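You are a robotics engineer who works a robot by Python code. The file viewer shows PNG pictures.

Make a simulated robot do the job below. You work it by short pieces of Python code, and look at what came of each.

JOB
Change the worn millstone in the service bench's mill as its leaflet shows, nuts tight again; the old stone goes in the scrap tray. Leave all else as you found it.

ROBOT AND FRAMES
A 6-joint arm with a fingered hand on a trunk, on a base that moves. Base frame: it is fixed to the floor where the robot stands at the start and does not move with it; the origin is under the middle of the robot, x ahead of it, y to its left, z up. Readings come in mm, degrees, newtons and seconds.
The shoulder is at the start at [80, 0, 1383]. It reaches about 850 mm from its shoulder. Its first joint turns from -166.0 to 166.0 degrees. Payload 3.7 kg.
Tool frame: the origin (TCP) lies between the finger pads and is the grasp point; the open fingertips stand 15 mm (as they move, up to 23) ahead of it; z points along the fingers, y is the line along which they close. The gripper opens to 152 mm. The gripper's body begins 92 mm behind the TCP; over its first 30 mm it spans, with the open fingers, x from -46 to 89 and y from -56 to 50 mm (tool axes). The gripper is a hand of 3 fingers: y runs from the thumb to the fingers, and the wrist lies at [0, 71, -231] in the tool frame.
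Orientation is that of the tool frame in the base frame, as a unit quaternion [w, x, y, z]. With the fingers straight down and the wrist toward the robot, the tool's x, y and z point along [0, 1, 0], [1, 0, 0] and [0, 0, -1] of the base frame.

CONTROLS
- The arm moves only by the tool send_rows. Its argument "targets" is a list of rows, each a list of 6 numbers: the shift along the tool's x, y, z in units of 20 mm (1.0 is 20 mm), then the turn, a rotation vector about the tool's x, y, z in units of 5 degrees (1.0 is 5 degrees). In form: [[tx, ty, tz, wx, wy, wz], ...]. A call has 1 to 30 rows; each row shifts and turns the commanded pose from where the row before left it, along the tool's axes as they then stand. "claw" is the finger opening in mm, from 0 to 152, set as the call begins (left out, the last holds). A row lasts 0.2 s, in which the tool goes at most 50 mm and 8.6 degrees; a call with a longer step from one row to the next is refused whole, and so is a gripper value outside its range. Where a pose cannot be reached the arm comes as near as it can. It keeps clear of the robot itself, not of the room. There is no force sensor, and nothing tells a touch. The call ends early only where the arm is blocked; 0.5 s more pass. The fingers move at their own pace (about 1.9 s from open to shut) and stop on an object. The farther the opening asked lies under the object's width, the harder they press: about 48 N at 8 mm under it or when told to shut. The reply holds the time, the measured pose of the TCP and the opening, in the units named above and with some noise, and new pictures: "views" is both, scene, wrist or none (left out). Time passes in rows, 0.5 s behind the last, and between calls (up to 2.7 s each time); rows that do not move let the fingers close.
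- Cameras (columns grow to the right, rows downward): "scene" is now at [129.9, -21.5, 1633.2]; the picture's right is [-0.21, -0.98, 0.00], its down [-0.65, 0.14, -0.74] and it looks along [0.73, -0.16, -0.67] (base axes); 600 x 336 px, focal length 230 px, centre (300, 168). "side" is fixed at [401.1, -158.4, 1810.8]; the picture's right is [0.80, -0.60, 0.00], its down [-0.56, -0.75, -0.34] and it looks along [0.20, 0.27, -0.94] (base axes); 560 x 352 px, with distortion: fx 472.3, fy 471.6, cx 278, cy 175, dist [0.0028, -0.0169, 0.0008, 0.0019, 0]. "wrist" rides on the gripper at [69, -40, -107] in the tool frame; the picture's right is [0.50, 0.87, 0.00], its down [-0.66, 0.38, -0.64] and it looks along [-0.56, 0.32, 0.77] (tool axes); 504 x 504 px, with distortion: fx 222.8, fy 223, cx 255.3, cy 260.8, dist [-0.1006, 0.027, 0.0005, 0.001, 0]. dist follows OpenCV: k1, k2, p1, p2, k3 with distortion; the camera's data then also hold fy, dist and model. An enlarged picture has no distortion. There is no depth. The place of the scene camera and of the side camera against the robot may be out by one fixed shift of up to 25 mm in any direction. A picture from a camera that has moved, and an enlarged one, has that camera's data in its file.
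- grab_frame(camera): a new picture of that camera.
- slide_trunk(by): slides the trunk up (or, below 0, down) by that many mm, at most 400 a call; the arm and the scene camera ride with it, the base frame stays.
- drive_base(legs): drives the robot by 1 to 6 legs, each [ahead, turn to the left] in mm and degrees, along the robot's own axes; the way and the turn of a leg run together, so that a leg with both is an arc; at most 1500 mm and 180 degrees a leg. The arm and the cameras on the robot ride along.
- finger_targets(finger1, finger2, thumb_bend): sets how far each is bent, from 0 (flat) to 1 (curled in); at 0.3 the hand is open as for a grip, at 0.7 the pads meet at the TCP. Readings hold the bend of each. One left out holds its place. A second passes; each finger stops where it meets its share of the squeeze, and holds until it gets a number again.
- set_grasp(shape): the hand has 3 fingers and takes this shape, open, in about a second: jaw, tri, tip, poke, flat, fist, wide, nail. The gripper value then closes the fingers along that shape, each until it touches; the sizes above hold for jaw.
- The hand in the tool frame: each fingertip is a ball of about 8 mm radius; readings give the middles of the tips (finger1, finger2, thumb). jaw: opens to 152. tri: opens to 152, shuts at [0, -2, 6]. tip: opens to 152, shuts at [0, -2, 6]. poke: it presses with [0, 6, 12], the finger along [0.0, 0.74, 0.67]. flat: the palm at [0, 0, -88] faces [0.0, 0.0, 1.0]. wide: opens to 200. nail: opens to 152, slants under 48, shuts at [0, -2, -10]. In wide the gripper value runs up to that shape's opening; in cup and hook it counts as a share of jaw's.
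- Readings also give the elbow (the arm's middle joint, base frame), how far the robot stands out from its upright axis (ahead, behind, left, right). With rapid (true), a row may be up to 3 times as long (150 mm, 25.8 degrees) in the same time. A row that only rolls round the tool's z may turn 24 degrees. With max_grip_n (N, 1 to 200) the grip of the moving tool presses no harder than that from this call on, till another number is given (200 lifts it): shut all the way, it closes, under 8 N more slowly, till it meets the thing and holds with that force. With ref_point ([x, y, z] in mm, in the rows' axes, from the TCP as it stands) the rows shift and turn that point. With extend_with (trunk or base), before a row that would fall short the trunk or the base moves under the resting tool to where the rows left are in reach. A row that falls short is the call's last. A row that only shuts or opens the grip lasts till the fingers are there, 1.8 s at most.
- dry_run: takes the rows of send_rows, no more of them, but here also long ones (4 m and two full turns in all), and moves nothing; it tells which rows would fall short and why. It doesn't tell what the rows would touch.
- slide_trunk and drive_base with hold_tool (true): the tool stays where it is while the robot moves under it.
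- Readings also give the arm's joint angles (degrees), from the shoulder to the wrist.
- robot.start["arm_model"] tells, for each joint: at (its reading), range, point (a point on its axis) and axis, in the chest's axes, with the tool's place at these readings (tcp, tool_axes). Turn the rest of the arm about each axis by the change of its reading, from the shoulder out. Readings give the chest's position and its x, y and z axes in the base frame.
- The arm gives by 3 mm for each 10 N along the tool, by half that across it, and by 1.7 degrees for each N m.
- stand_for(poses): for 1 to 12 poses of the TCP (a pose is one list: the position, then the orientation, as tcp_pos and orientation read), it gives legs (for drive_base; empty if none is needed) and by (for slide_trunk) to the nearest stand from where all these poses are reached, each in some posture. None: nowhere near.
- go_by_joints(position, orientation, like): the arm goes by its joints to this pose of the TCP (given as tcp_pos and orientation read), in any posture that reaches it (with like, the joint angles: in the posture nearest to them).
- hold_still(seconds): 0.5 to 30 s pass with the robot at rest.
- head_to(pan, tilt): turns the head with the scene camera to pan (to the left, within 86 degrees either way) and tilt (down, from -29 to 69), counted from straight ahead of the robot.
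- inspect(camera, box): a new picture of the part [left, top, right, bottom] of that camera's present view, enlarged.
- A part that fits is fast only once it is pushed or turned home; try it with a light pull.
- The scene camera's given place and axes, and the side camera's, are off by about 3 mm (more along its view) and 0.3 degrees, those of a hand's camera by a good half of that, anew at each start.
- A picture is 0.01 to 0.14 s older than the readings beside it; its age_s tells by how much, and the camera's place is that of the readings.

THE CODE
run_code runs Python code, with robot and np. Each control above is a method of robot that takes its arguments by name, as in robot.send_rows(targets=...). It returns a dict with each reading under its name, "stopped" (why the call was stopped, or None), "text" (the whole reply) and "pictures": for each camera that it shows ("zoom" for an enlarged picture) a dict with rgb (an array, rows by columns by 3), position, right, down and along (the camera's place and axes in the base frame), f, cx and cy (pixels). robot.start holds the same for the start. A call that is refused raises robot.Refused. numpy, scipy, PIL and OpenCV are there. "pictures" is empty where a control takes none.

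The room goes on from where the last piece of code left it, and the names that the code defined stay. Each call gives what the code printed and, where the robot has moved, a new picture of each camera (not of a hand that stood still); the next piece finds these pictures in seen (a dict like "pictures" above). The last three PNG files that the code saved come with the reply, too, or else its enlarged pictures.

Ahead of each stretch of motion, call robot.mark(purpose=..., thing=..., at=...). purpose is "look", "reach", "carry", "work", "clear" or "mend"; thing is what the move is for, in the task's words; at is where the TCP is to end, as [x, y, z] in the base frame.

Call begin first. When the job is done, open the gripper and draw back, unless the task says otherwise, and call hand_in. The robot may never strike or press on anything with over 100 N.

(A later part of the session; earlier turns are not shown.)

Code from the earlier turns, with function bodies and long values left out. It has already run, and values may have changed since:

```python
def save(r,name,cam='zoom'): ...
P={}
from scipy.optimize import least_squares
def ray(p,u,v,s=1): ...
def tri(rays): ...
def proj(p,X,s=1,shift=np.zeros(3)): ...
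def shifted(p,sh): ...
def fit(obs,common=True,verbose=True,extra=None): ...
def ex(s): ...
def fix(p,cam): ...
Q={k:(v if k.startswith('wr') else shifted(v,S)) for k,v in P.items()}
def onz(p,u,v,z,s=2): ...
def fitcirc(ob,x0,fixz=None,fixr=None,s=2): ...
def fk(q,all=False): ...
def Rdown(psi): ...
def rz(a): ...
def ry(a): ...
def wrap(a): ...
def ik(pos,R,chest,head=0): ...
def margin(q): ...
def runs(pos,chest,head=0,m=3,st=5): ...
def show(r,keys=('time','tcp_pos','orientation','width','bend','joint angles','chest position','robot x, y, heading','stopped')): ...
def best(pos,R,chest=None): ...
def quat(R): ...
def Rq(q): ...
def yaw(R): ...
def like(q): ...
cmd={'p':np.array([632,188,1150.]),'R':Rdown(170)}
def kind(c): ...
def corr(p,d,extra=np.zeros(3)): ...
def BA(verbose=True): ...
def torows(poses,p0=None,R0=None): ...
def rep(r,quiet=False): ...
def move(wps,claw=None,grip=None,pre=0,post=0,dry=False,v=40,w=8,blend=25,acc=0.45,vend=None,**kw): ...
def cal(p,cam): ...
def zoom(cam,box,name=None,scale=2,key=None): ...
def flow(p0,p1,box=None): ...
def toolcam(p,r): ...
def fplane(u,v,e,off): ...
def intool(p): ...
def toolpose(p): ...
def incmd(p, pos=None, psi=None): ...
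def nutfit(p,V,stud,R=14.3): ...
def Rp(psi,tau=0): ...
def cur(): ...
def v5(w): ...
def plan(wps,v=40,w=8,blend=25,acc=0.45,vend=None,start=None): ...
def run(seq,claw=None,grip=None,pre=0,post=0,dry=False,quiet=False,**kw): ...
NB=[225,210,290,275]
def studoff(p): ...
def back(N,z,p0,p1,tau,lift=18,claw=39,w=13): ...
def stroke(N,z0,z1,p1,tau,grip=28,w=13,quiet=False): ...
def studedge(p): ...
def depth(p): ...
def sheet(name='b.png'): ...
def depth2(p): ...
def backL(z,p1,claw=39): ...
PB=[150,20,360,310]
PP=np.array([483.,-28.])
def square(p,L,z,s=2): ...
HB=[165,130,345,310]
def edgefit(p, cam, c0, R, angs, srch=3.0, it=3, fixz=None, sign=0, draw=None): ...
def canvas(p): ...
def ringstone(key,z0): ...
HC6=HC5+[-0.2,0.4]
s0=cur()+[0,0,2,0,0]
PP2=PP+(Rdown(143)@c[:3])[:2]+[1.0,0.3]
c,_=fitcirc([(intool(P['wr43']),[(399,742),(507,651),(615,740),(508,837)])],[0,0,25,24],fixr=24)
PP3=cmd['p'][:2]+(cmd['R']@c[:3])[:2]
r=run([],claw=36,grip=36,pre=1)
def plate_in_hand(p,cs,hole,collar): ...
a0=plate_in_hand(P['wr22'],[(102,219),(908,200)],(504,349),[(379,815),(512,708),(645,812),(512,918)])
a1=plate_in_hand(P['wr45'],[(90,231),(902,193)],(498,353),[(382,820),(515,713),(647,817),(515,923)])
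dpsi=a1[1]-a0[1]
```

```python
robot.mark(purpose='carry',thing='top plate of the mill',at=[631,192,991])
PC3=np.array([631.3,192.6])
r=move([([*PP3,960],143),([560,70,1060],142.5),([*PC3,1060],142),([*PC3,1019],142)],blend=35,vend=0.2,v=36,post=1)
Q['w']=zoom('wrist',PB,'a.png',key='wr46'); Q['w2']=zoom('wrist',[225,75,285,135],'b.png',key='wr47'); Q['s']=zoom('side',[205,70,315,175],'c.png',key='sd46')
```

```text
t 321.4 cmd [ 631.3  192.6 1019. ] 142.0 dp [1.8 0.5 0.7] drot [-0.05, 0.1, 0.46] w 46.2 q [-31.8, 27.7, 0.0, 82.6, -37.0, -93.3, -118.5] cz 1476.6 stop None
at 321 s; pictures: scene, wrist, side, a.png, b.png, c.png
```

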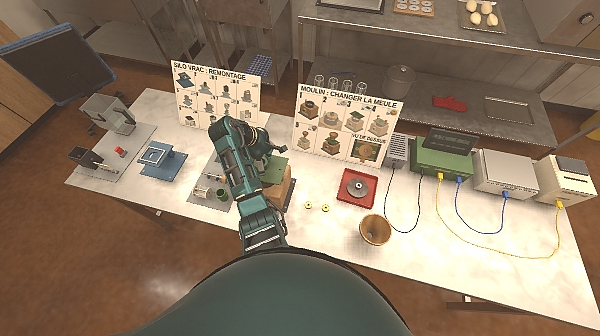

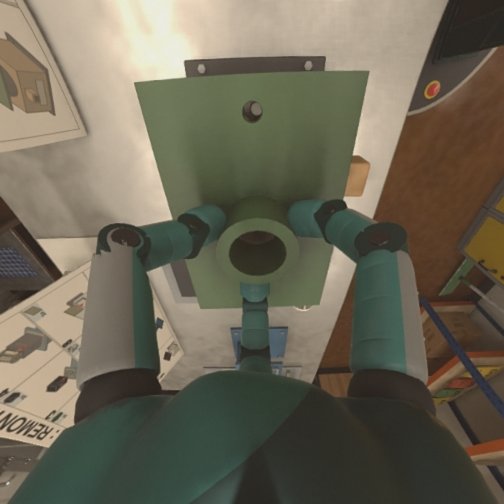

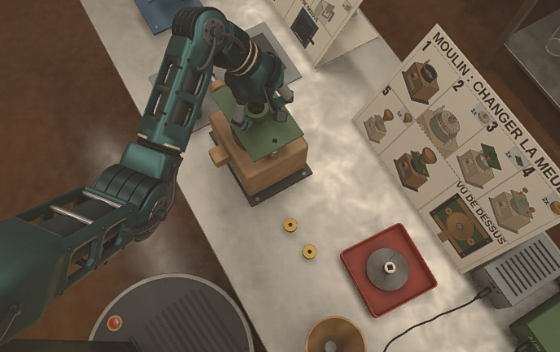

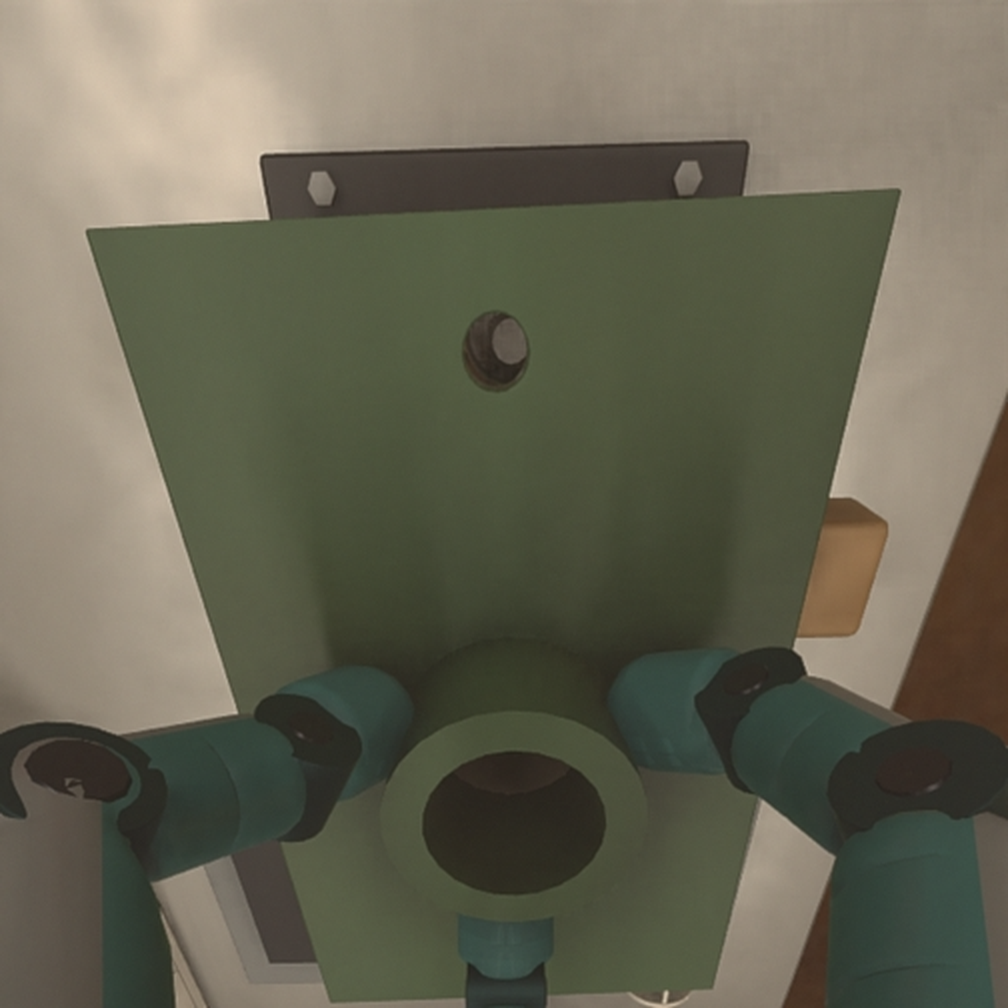

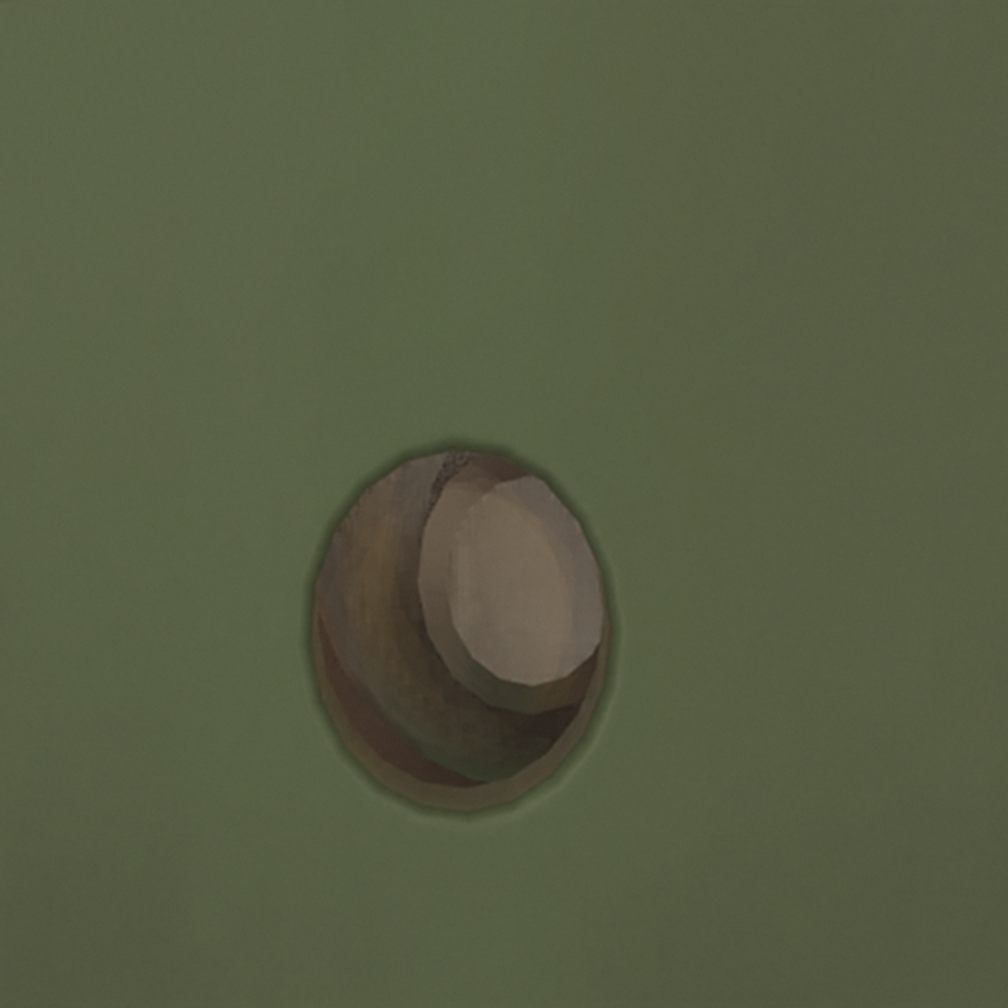

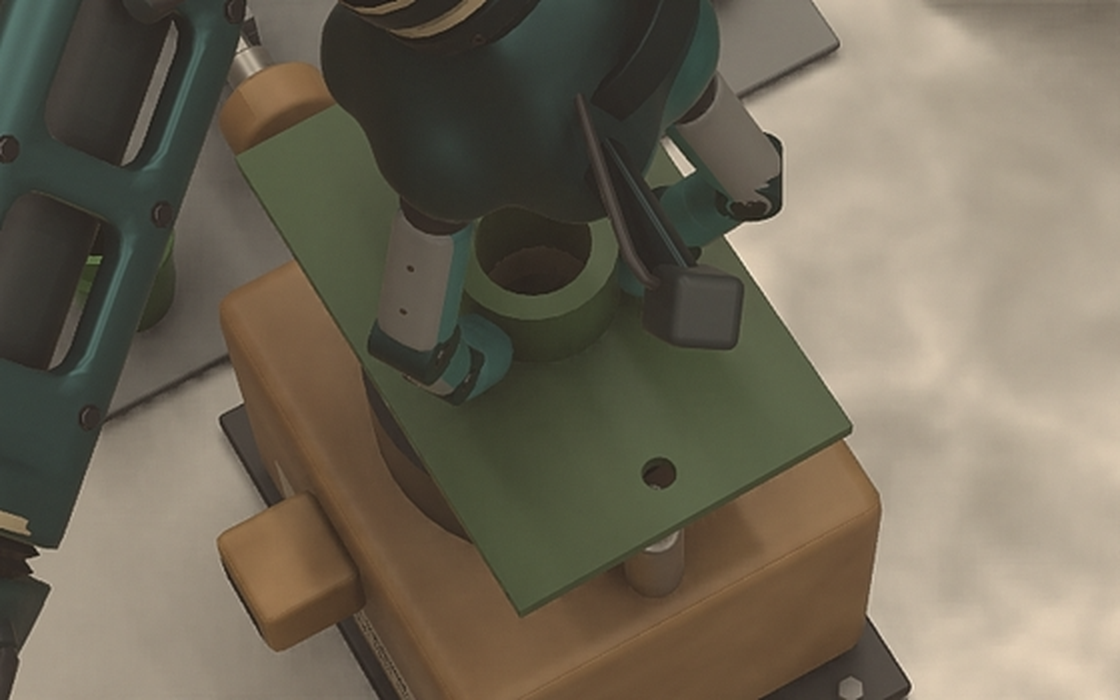

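```python
def edgeang(p,cs,z):
    wt=intool(p); A=np.array([onz(wt,u,v,z) for u,v in cs]); e=A[1]-A[0]; return np.degrees(np.arctan2(e[1],e[0]))
print('wr22',edgeang(P['wr22'],[(102,219),(908,200)],20.8)-edgeang(P['wr22'],[(234,149),(767,140)],186))
print('wr21',edgeang(P['wr21'],[(187,237),(823,225)],53)-edgeang(P['wr21'],[(264,166),(739,160)],218))
print('wr24',edgeang(P['wr24'],[(97,221),(903,196)],20.8)-edgeang(P['wr24'],[(262,156),(746,151)],214))
dy=edgeang(P['wr46'],[(87,230),(899,189)],20.1)-edgeang(P['wr46'],[(261,156),(748,141)],214); print('now',dy)
wt=intool(P['wr47']); H=onz(wt,462,632,20.1); St=onz(wt,531,580,32); print(H,St,'base shift of hole',(cmd['R']@(St-H))[:2])
cs=cal(P['sd46'],'side'); A=[onz(cs,u,v,999.5) for u,v in [(235,155),(521,611),(852,427)]]
print('side: centre',(A[0]+A[2])/2,'yaw',np.degrees(np.arctan2(*(A[0]-A[1])[[1,0]]))-90,np.degrees(np.arctan2(*(A[2]-A[1])[[1,0]])),'hole',onz(cs,658,473,999.5))
cs=cal(P['sd5'],'side'); A=[onz(cs,u,v,971) for u,v in [(248,203),(519,649),(842,475)]]
print('orig: centre',(A[0]+A[2])/2,'yaw',np.degrees(np.arctan2(*(A[0]-A[1])[[1,0]]))-90,np.degrees(np.arctan2(*(A[2]-A[1])[[1,0]])),'studs',onz(cs,652,494,987.7),onz(cs,426,133,987.7))
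```

```text
wr22 -0.30932648972205357
wr21 -0.2876487328801858
wr24 -0.891401764842044
now -0.8839174308329021
[ 60.1  -36.64  20.1 ] [ 61.64 -34.84  32.  ] base shift of hole [-2.37 -0.11]
side: centre [632.09 191.44 999.5 ] yaw -5.5421981791036075 -5.461965332468399 hole [625.32 123.79 999.5 ]
orig: centre [630.76 190.81 971.  ] yaw -6.199364710915745 -6.367631282164876 studs [623.07 123.79 987.7 ] [638.55 259.16 987.7 ]
at 321 s; pictures: none, as the robot has not moved
```

```python
PC4=PC3+[-1.3,-0.1]
robot.mark(purpose='work',thing='top plate onto the studs',at=[630,192,990])
r=move([([*PC4,1016],141.15),([*PC4,1007],141.15)],v=3.5,blend=1)
Q['w2']=zoom('wrist',[225,75,285,135],'b.png',key='wr48'); Q['s']=zoom('side',[205,70,315,175],'c.png',key='sd48')
```

```text
t 322.9 cmd [ 630.   192.5 1007. ] 141.2 dp [ 1.3  1.3 -0.7] drot [-0.2, 0.16, 0.29] w 46.3 q [-32.1, 27.3, 0.0, 80.8, -37.3, -92.2, -116.1] cz 1476.3 stop None
at 323 s; pictures: scene, wrist, side, b.png, c.png
```

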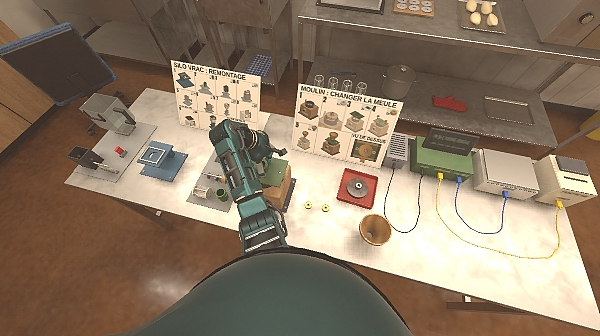

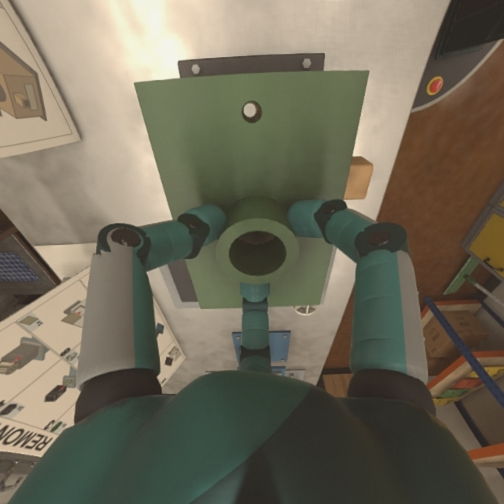

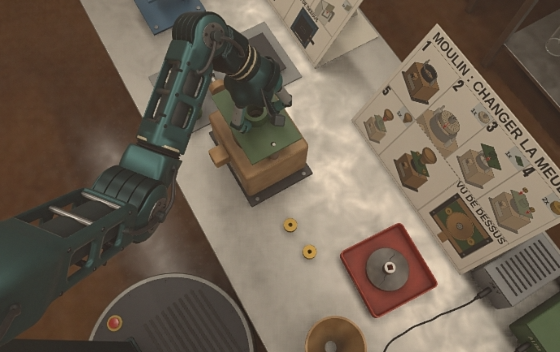

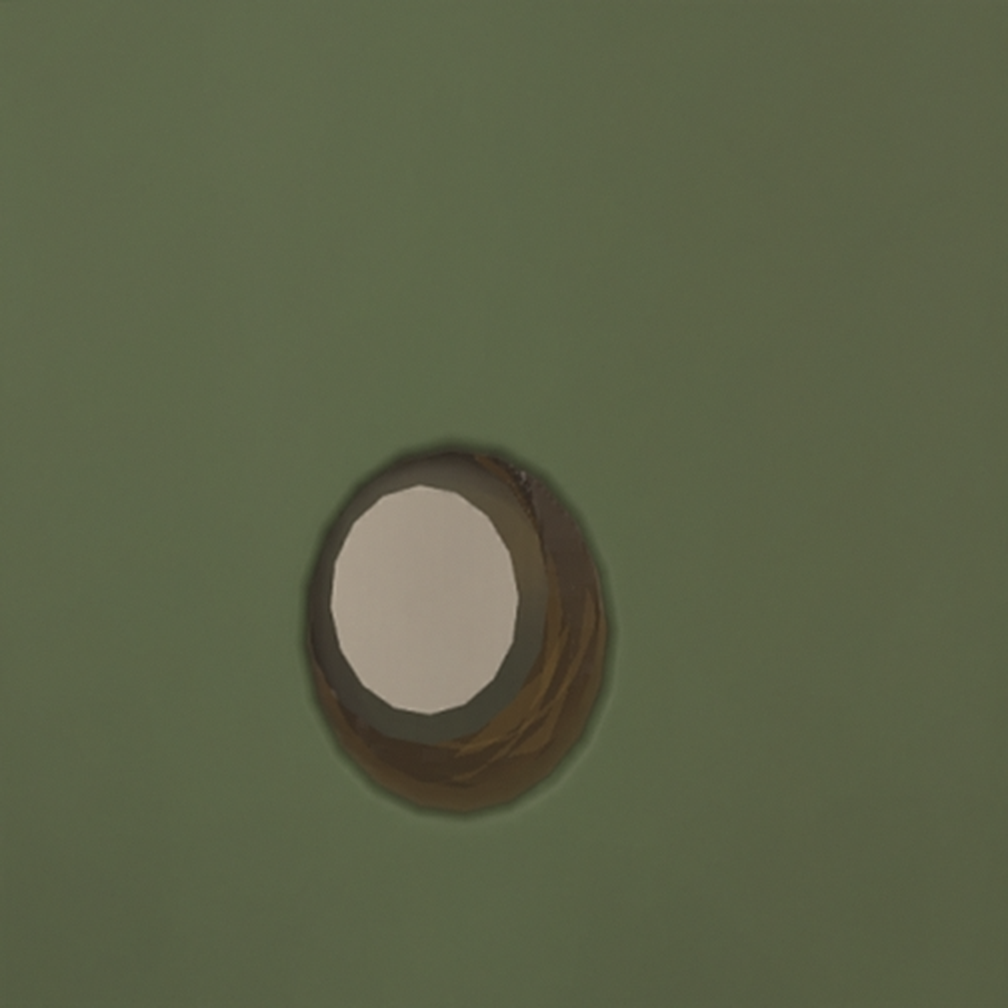

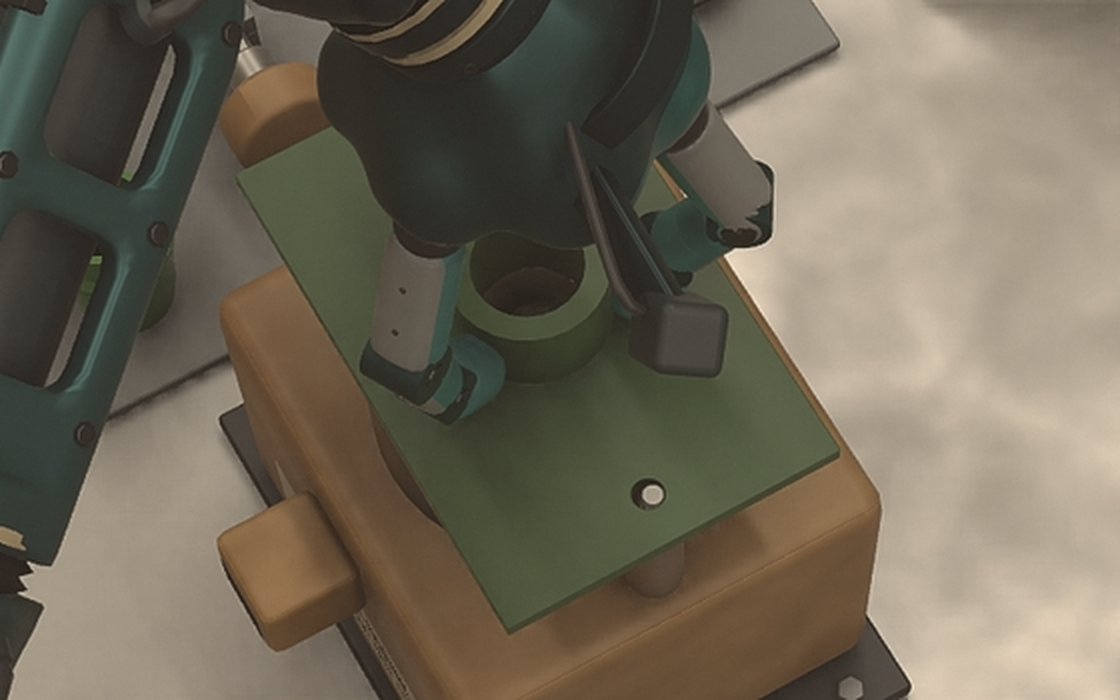

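```python
PC5=PC4+[0.8,-0.7]
r=move([([*PC5,1004],141.2),([*PC5,988],141.2)],v=5,blend=1,vend=0.3)
Q['w']=zoom('wrist',PB,'a.png',key='wr49'); Q['s']=zoom('side',[205,70,315,175],'c.png',key='sd49')
```

```text
t 324.6 cmd [630.8 191.8 988. ] 141.2 dp [0.6 2.1 3.5] drot [-0.05, 0.1, 0.24] w 46.4 q [-31.9, 27.0, 0.0, 77.7, -37.2, -89.4, -114.2] cz 1477.2 stop None
at 325 s; pictures: scene, wrist, side, a.png, c.png
```

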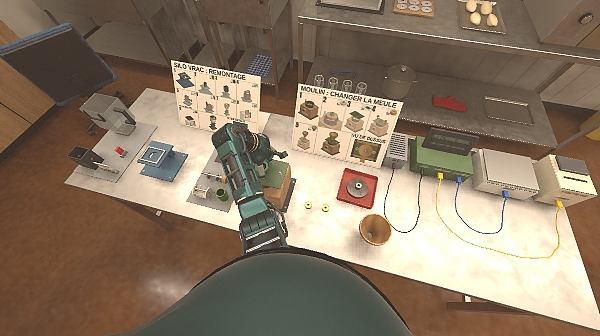

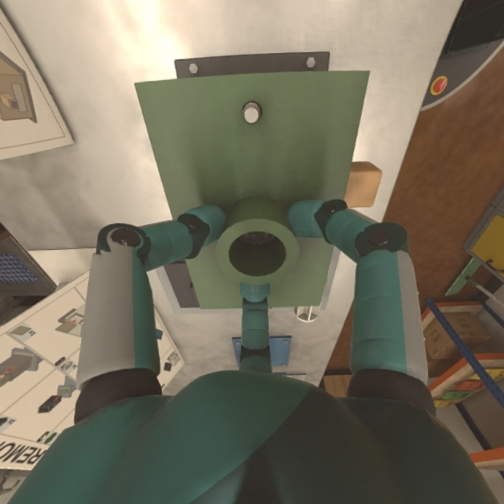

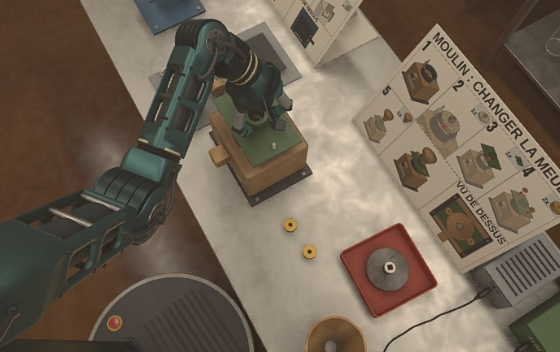

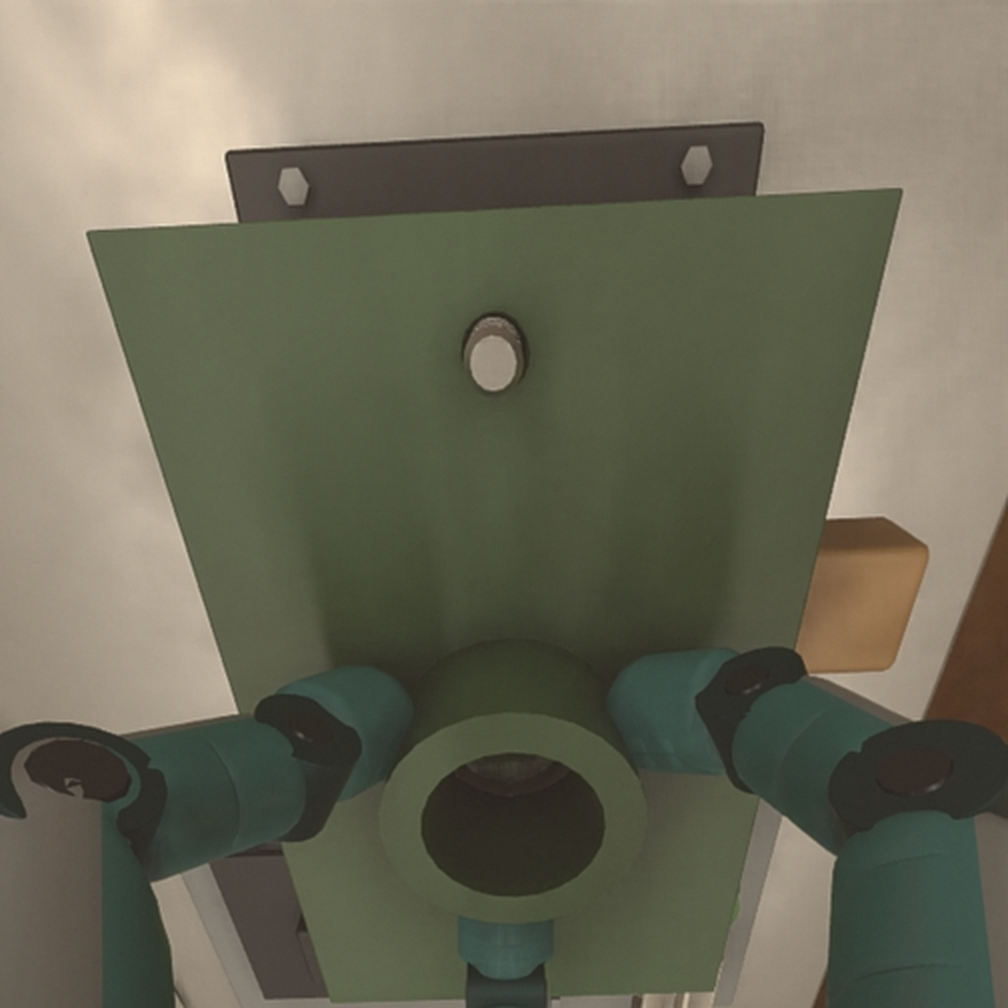

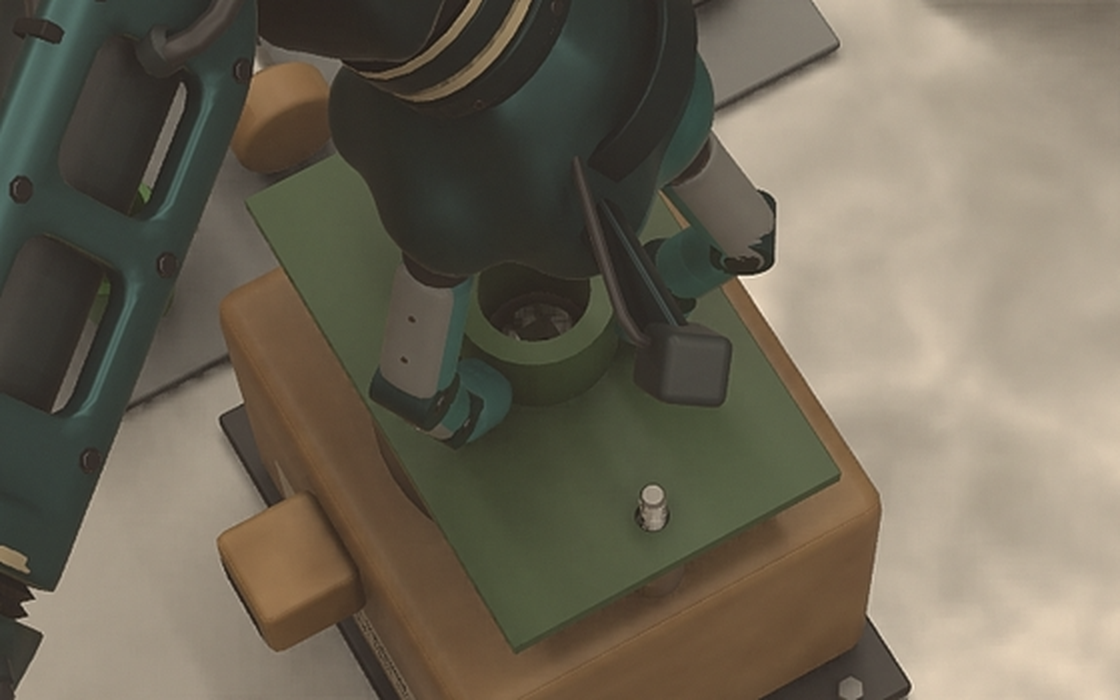

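```python
robot.mark(purpose='clear',thing='top plate of the mill',at=[631,192,1035])
cmd['p']=cmd['p']+[1.0,1.2,0]
s0=cur()+[0,0,3,0,0]
r=run([s0,s0]+plan([([*s0[:2],1028],142)],v=20,start=s0,vend=1),claw=62)
robot.mark(purpose='reach',thing='right nut',at=[582,12,815])
N1t=np.array([582.3,12.3])
r=move([([620,150,1050],146),([595,35,1020],155),([*N1t,930],160),([*N1t,844],160)],claw=42,blend=35,vend=0.25,post=1)
NB2=[205,170,305,270]
Q['w']=zoom('wrist',NB2,'a.png',key='wr50')
Q['sd51']=zoom('side',[205,70,315,175],'b.png',key='sd51')
```

```text
t 326.7 cmd [ 631.8  193.  1028. ] 142.0 dp [ 0.3  1.4 -1.2] drot [-0.15, 0.31, -0.05] w 61.9 q [-31.9, 28.4, 0.0, 83.5, -37.2, -95.0, -119.0] cz 1477.1 stop None
t 329.4 cmd [582.3  12.3 844. ] 160.0 dp [-2.5  1.8  1.3] drot [0.03, 0.16, 0.05] w 41.0 q [-6.5, 4.9, 0.0, 78.6, -22.2, -48.9, -143.8] cz 1477.1 stop None
at 329 s; pictures: scene, wrist, side, a.png, b.png
```

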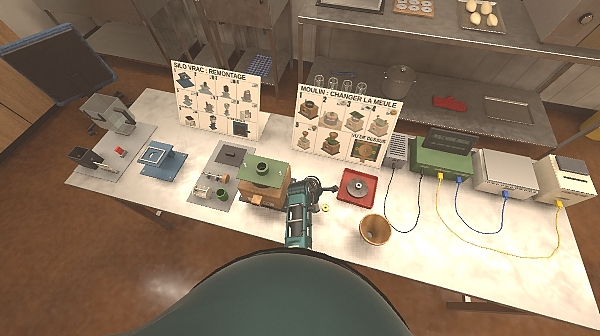

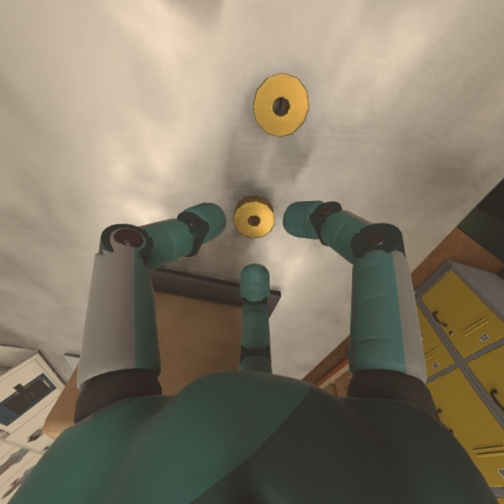

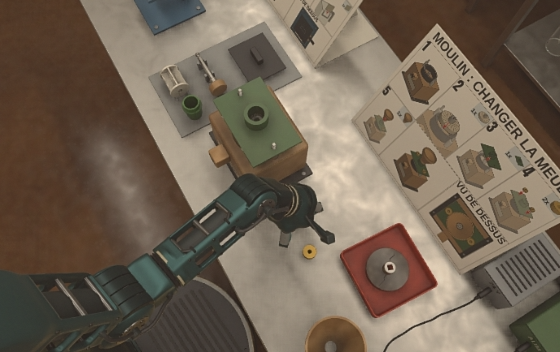

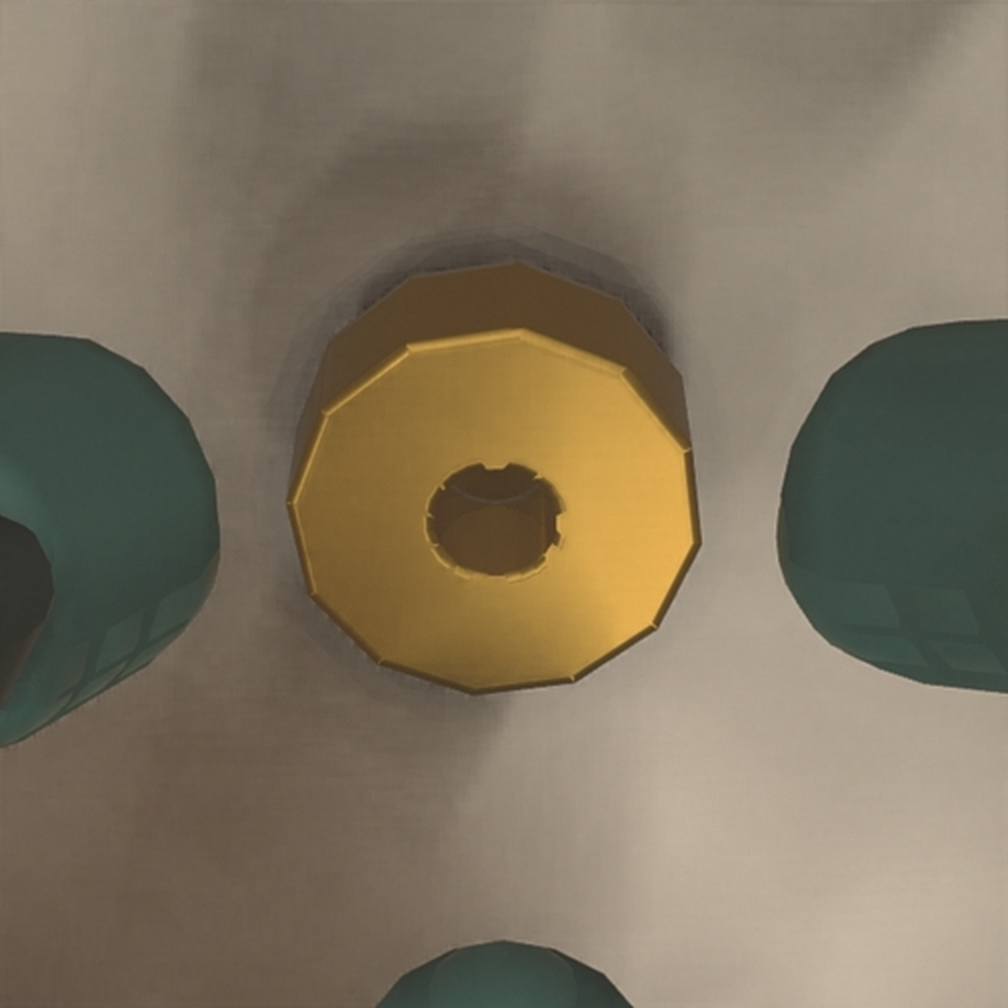

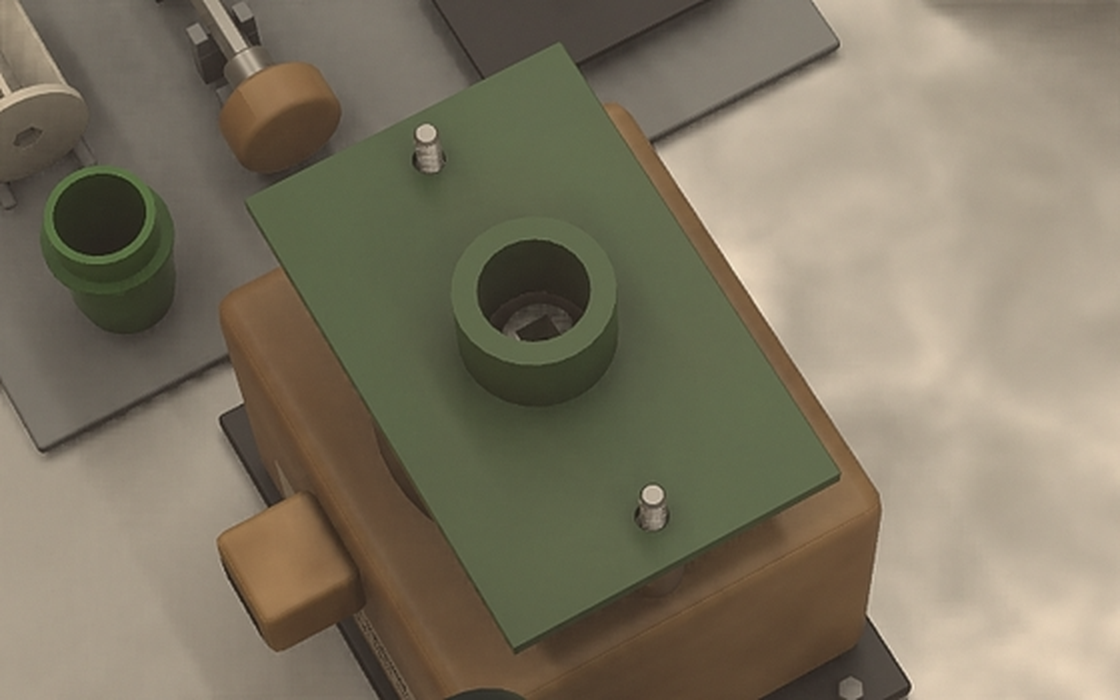

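```python
V=[(409,346),(524,328),(626,367),(691,449),(700,543),(657,628),(576,682),(474,694),(378,664),(311,596),(288,502),(323,412)]
c,e=fitcirc([(intool(P['wr50']),V)],[0,0,30,15],fixr=15.0); print(c,e,cmd['R']@c[:3])
T=cmd['p']+cmd['R']@c[:3]; T[2]+=1.2; print(T)
r=move([([*T[:2],T[2]+14],160),(T,160)],v=12,blend=4,vend=0.3)
r=run([],claw=18,grip=26,pre=1); print(r['fingertips'])
Q['w']=zoom('wrist',NB,'a.png',key='wr52')
```

```text
[ 0.92 -1.73 30.58 15.  ] 0.06895631899641604 [  1.31  -1.46 -30.58]
[583.61  10.84 814.62]
t 330.7 cmd [583.61  10.84 814.62] 160.0 dp [ 0.09 -0.74  1.18] drot [0.03, 0.16, 0.05] w 41.6 q [-6.0, 7.2, 0.0, 68.9, -24.7, -41.9, -140.4] cz 1477.4 stop None
t 331.4 cmd [583.61  10.84 814.62] 160.0 dp [-0.91 -0.04 -1.12] drot [0.03, 0.16, 0.05] w 30.7 q [-6.0, 7.2, 0.0, 68.6, -24.9, -41.7, -140.2] cz 1477.4 stop None
[[18.6, 10.4, 4.0], [-16.3, 10.0, 3.8], [-0.2, -18.4, 4.0]]
at 331 s; pictures: scene, wrist, side, a.png
```

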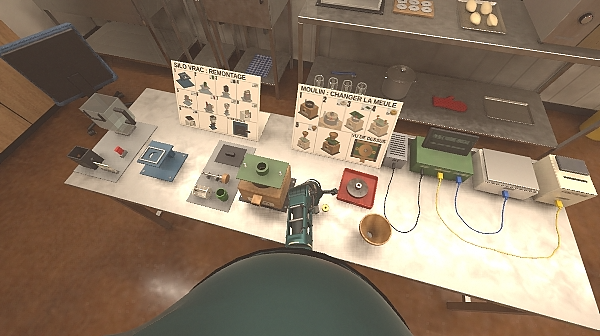

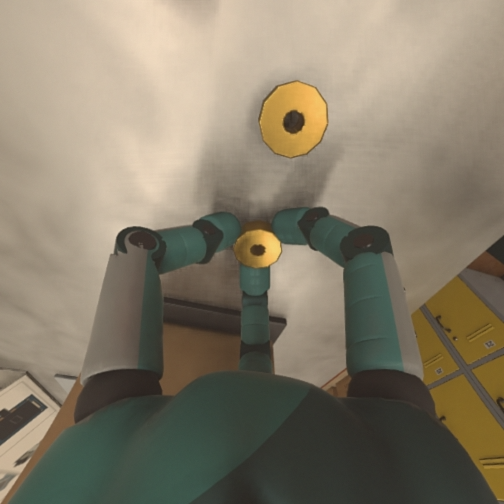

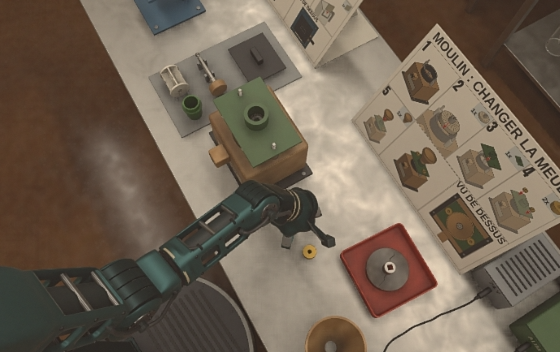

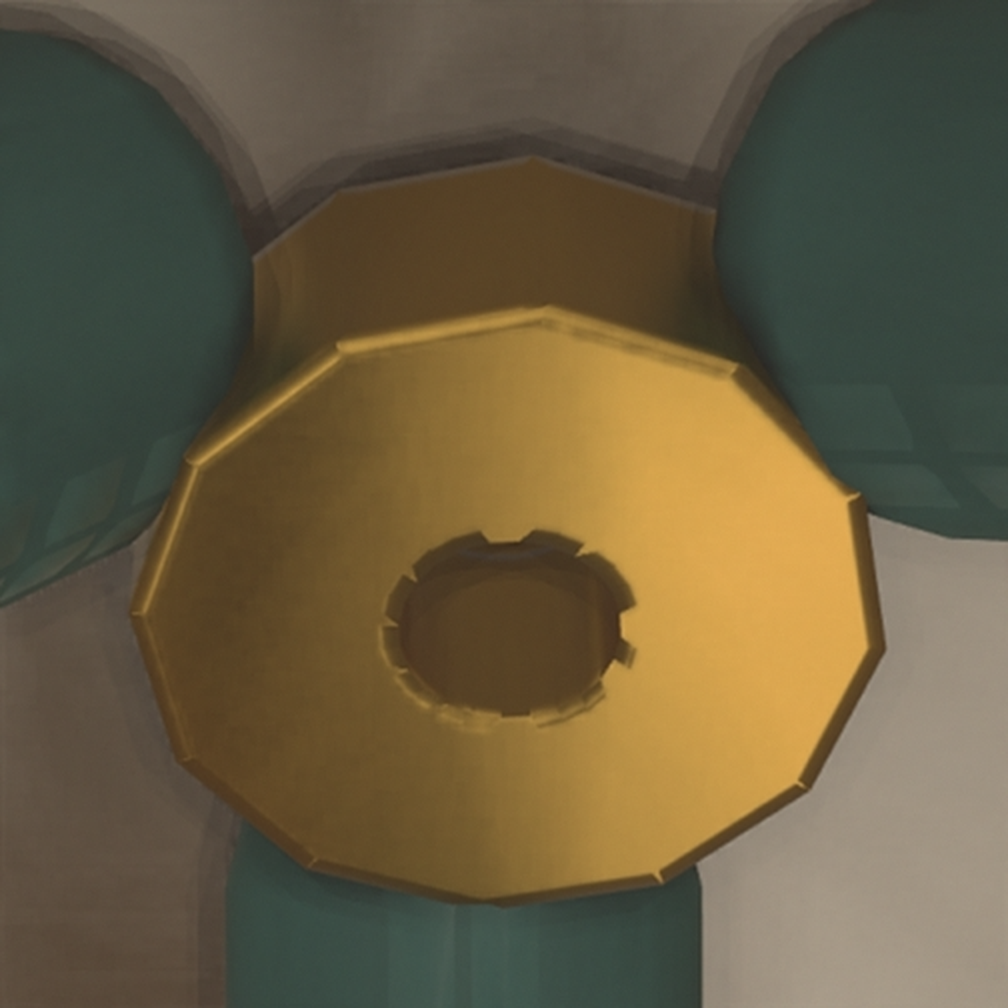

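```python
robot.mark(purpose='carry',thing='right nut',at=[623,124,993])
cmd['p']=cmd['p']+[-0.4,-0.4,0]
NR=np.array([623.0,123.8])
r=move([([585,15,940],163),([598,45,1035],172),([*NR,1035],184),([*NR,1008],185)],blend=35,vend=0.2,post=1)
Q['w']=zoom('wrist',[150,140,360,350],'a.png',key='wr53'); Q['w2']=zoom('wrist',NB,'b.png',key='wr54'); Q['s']=zoom('side',[250,120,305,168],'c.png',key='sd53')
```

```text
t 334.3 cmd [ 623.   123.8 1008. ] 185.0 dp [ 0.6 -0.5 -2.2] drot [-0.16, -0.01, -0.06] w 29.0 q [-18.3, 15.4, 0.0, 99.8, -9.0, -76.4, -167.6] cz 1477.5 stop None
at 334 s; pictures: scene, wrist, side, a.png, b.png, c.png
```

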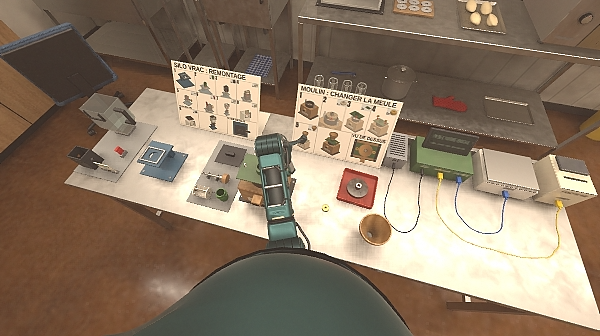

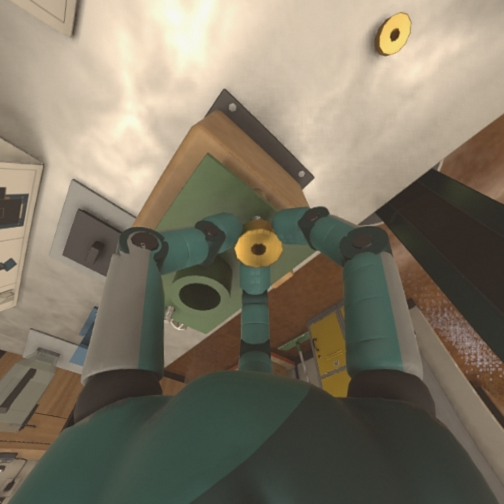

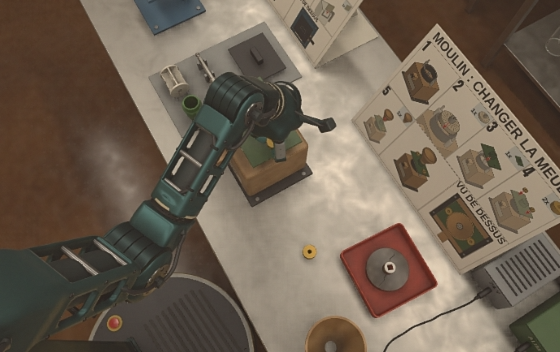

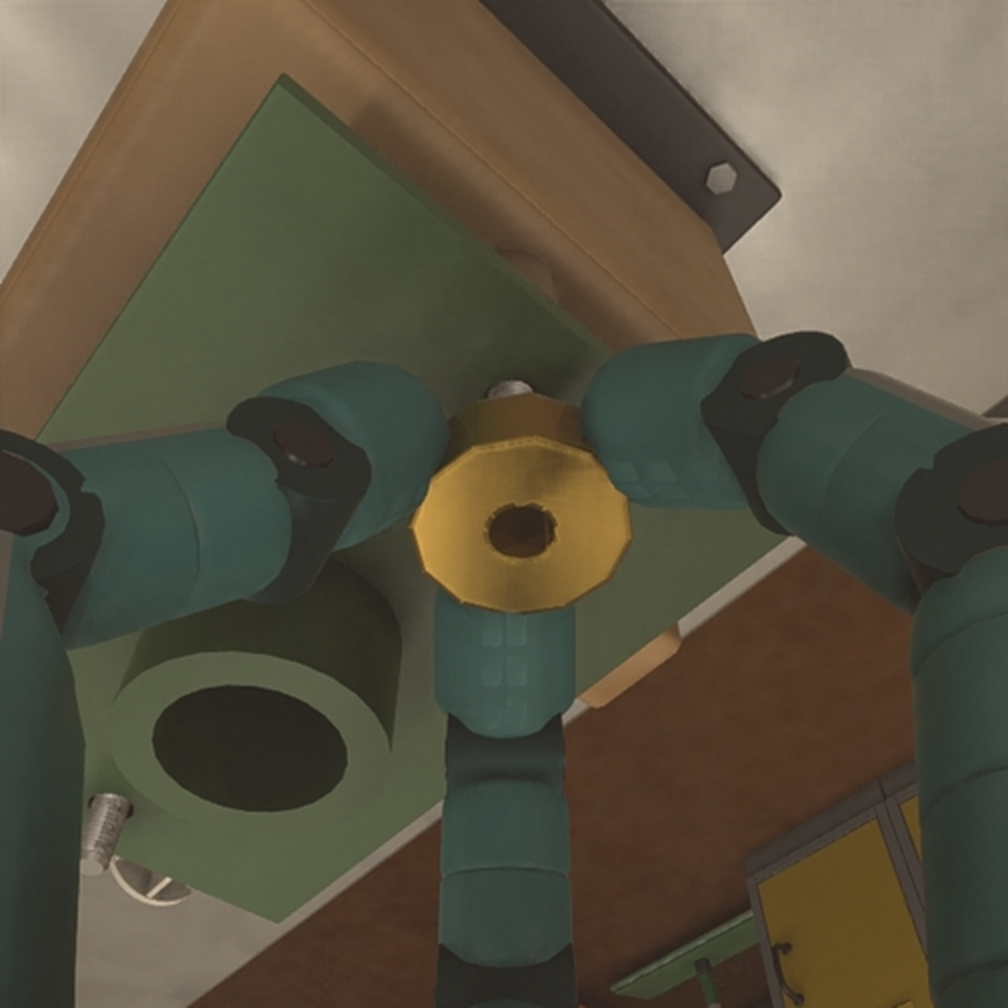

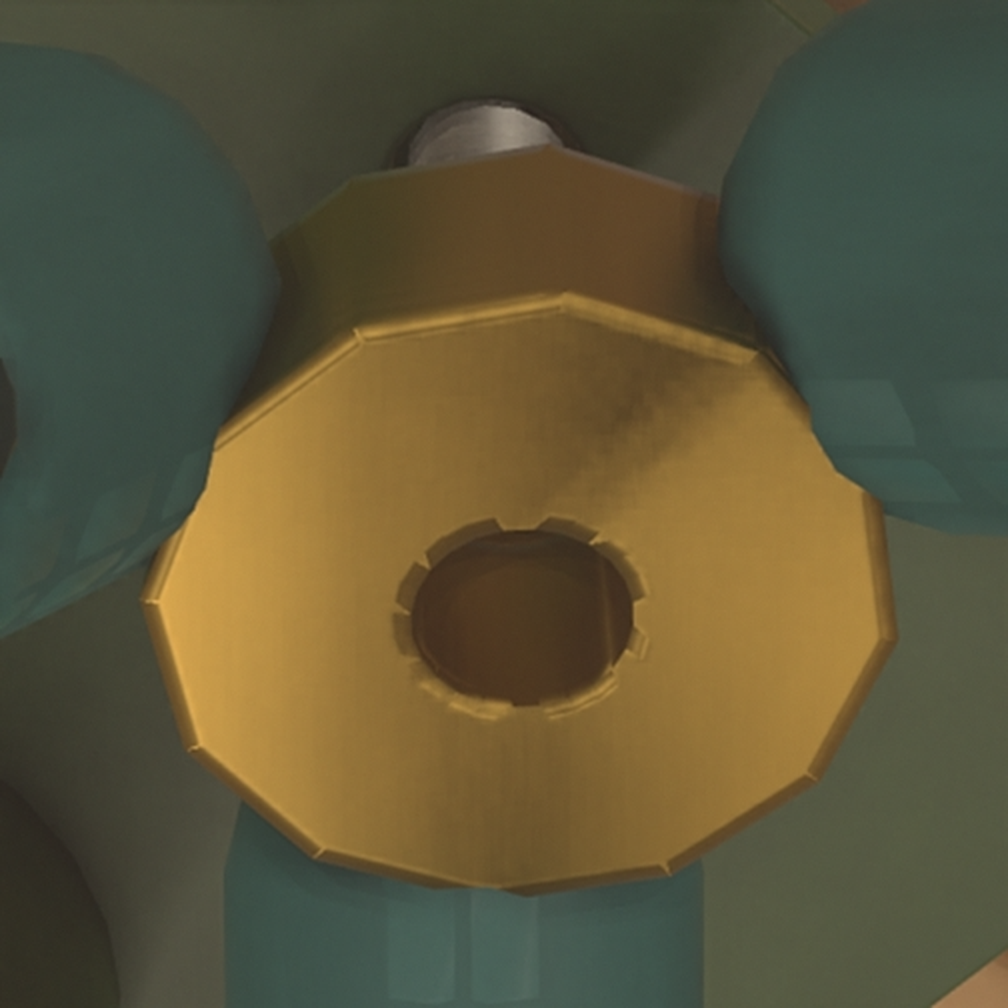

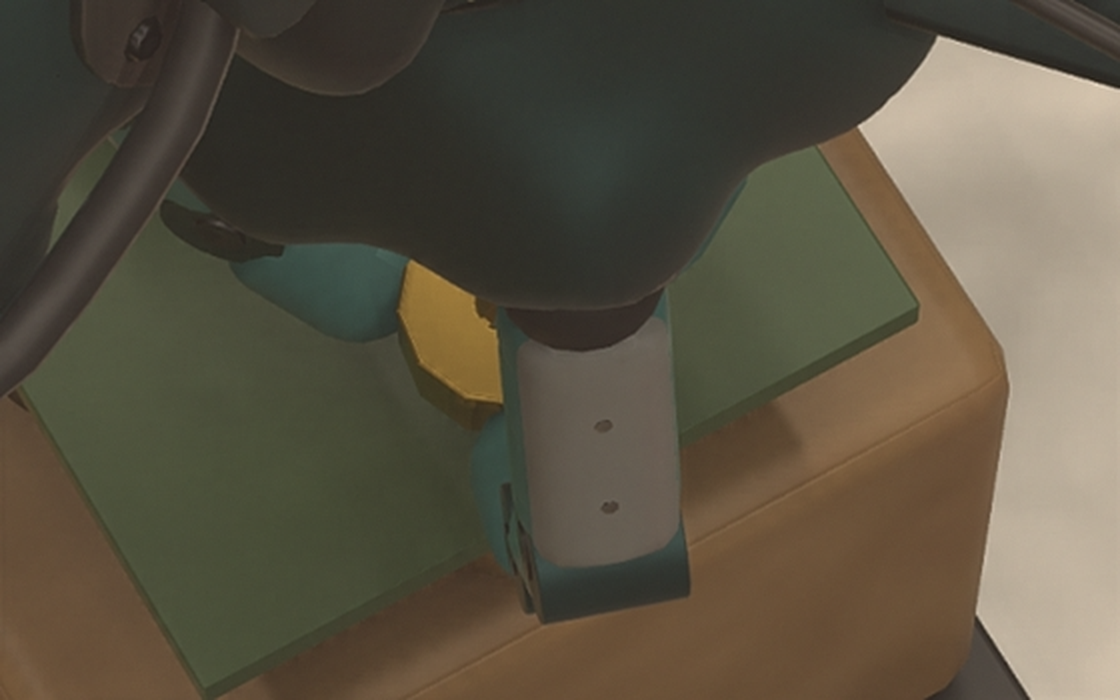

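```python
cs=cal(P['sd51'],'side')
M=dict(nl=onz(cs,246,203,971),nr=onz(cs,516,648,971),fr=onz(cs,840,474,971),fl=onz(cs,559,42,971),sR=onz(cs,652,494,987.7),sL=onz(cs,426,133,987.7))
im,dr=canvas(P['sd51']); M['col']=edgefit(P['sd51'],cs,[630.5,191.5,999.6],16.5,np.arange(0,360,8),srch=2,fixz=999.6)[0]; print(M)
def platepose(key,ob,bore,sh0=None):
    # shift of the true hand from the commanded pose, and small yaw
    base=incmd(P[key])
    def cam(x):
        q=dict(base); Rz=rz(x[3]); q['position']=cmd['p']+x[:3]+Rz@(base['position']-cmd['p'])
        for k in ('right','down','along'): q[k]=Rz@base[k]
        return q
    def res(x):
        q=cam(x); r=[x[3]/0.3]
        for k,uv in ob.items(): r+=list((proj(q,M[k],2)-uv)/2)
        for u,v in bore: r.append((np.linalg.norm(onz(q,u,v,999.6)[:2]-M['col'][:2])-16.5)/0.3)
        return r
    so=least_squares(res,np.zeros(4)); print('hand shift',so.x,'res',so.fun); return so.x,cam(so.x)
x,q=platepose('wr53',dict(fr=(280,84),nl=(279,921),sL=(93,868)),[(152,738),(232,685),(347,757),(270,811)])
V=[(358,330),(565,291),(762,347),(898,640),(820,781),(670,875),(315,857),(190,751),(143,601)]
c,e=fitcirc([(intool(P['wr54']),V)],[0,0,0,15],fixr=15.0); print('nut in tool',c,e)
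nutw=cmd['p']+x[:3]+cmd['R']@c[:3]; print('nut top',nutw,'needed',M['sR'][:2]-nutw[:2])
q2=incmd(P['wr54'],cmd['p']+x[:3],cmd['psi']+x[3]); print('stud base arc',fitcirc([(q2,[(409,160),(425,128),(455,107),(488,100),(520,107),(548,128),(562,145)])],[623,124,971,4],fixz=970.5,fixr=4.0))
print('side nut',fitcirc([(Q['s'],[(409,262),(399,313),(416,362),(463,398)])],[623,124,1007,15],fixz=nutw[2],fixr=15))
```

```text
{'nl': array([585.33, 280.59, 971.  ]), 'nr': array([567.18, 114.21, 971.  ]), 'fr': array([675.43, 101.99, 971.  ]), 'fl': array([694.51, 269.57, 971.  ]), 'sR': array([623.07, 123.79, 987.7 ]), 'sL': array([638.55, 259.16, 987.7 ]), 'col': array([630.67, 192.02, 999.6 ])}
hand shift [ 1.5  -0.84 -1.84 -0.1 ] res [-0.32  0.17  0.08  1.66 -0.71 -1.63 -1.08  0.19  0.17  0.24 -0.53]
nut in tool [ 1.09  1.46 -1.35 15.  ] 0.14950326087065932
nut top [ 623.14  121.74 1007.52] needed [-0.08  2.05]
stud base arc (array([623.21, 123.7 , 970.5 ,   4.  ]), np.float64(0.07696014986964325))
side nut (array([ 623.06,  121.33, 1007.52,   15.  ]), np.float64(0.1021692751580587))
at 334 s; pictures: none, as the robot has not moved
```

```python
NRc=NR+[0,1.7]
robot.mark(purpose='work',thing='right nut onto its stud',at=[623,125,993])
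r=move([([*NRc,1006],185),([*NRc,997],185)],v=3.5,blend=1)
Q['w2']=zoom('wrist',NB,'b.png',key='wr55'); Q['w']=zoom('wrist',[150,140,360,350],'a.png',key='wr56')
```

```text
t 335.8 cmd [623.  125.5 997. ] 185.0 dp [ 0.2 -0.3 -0.1] drot [-0.16, -0.01, -0.06] w 28.9 q [-18.6, 15.0, 0.0, 98.1, -9.3, -74.3, -166.9] cz 1477.5 stop None
at 336 s; pictures: scene, wrist, side, b.png, a.png
```

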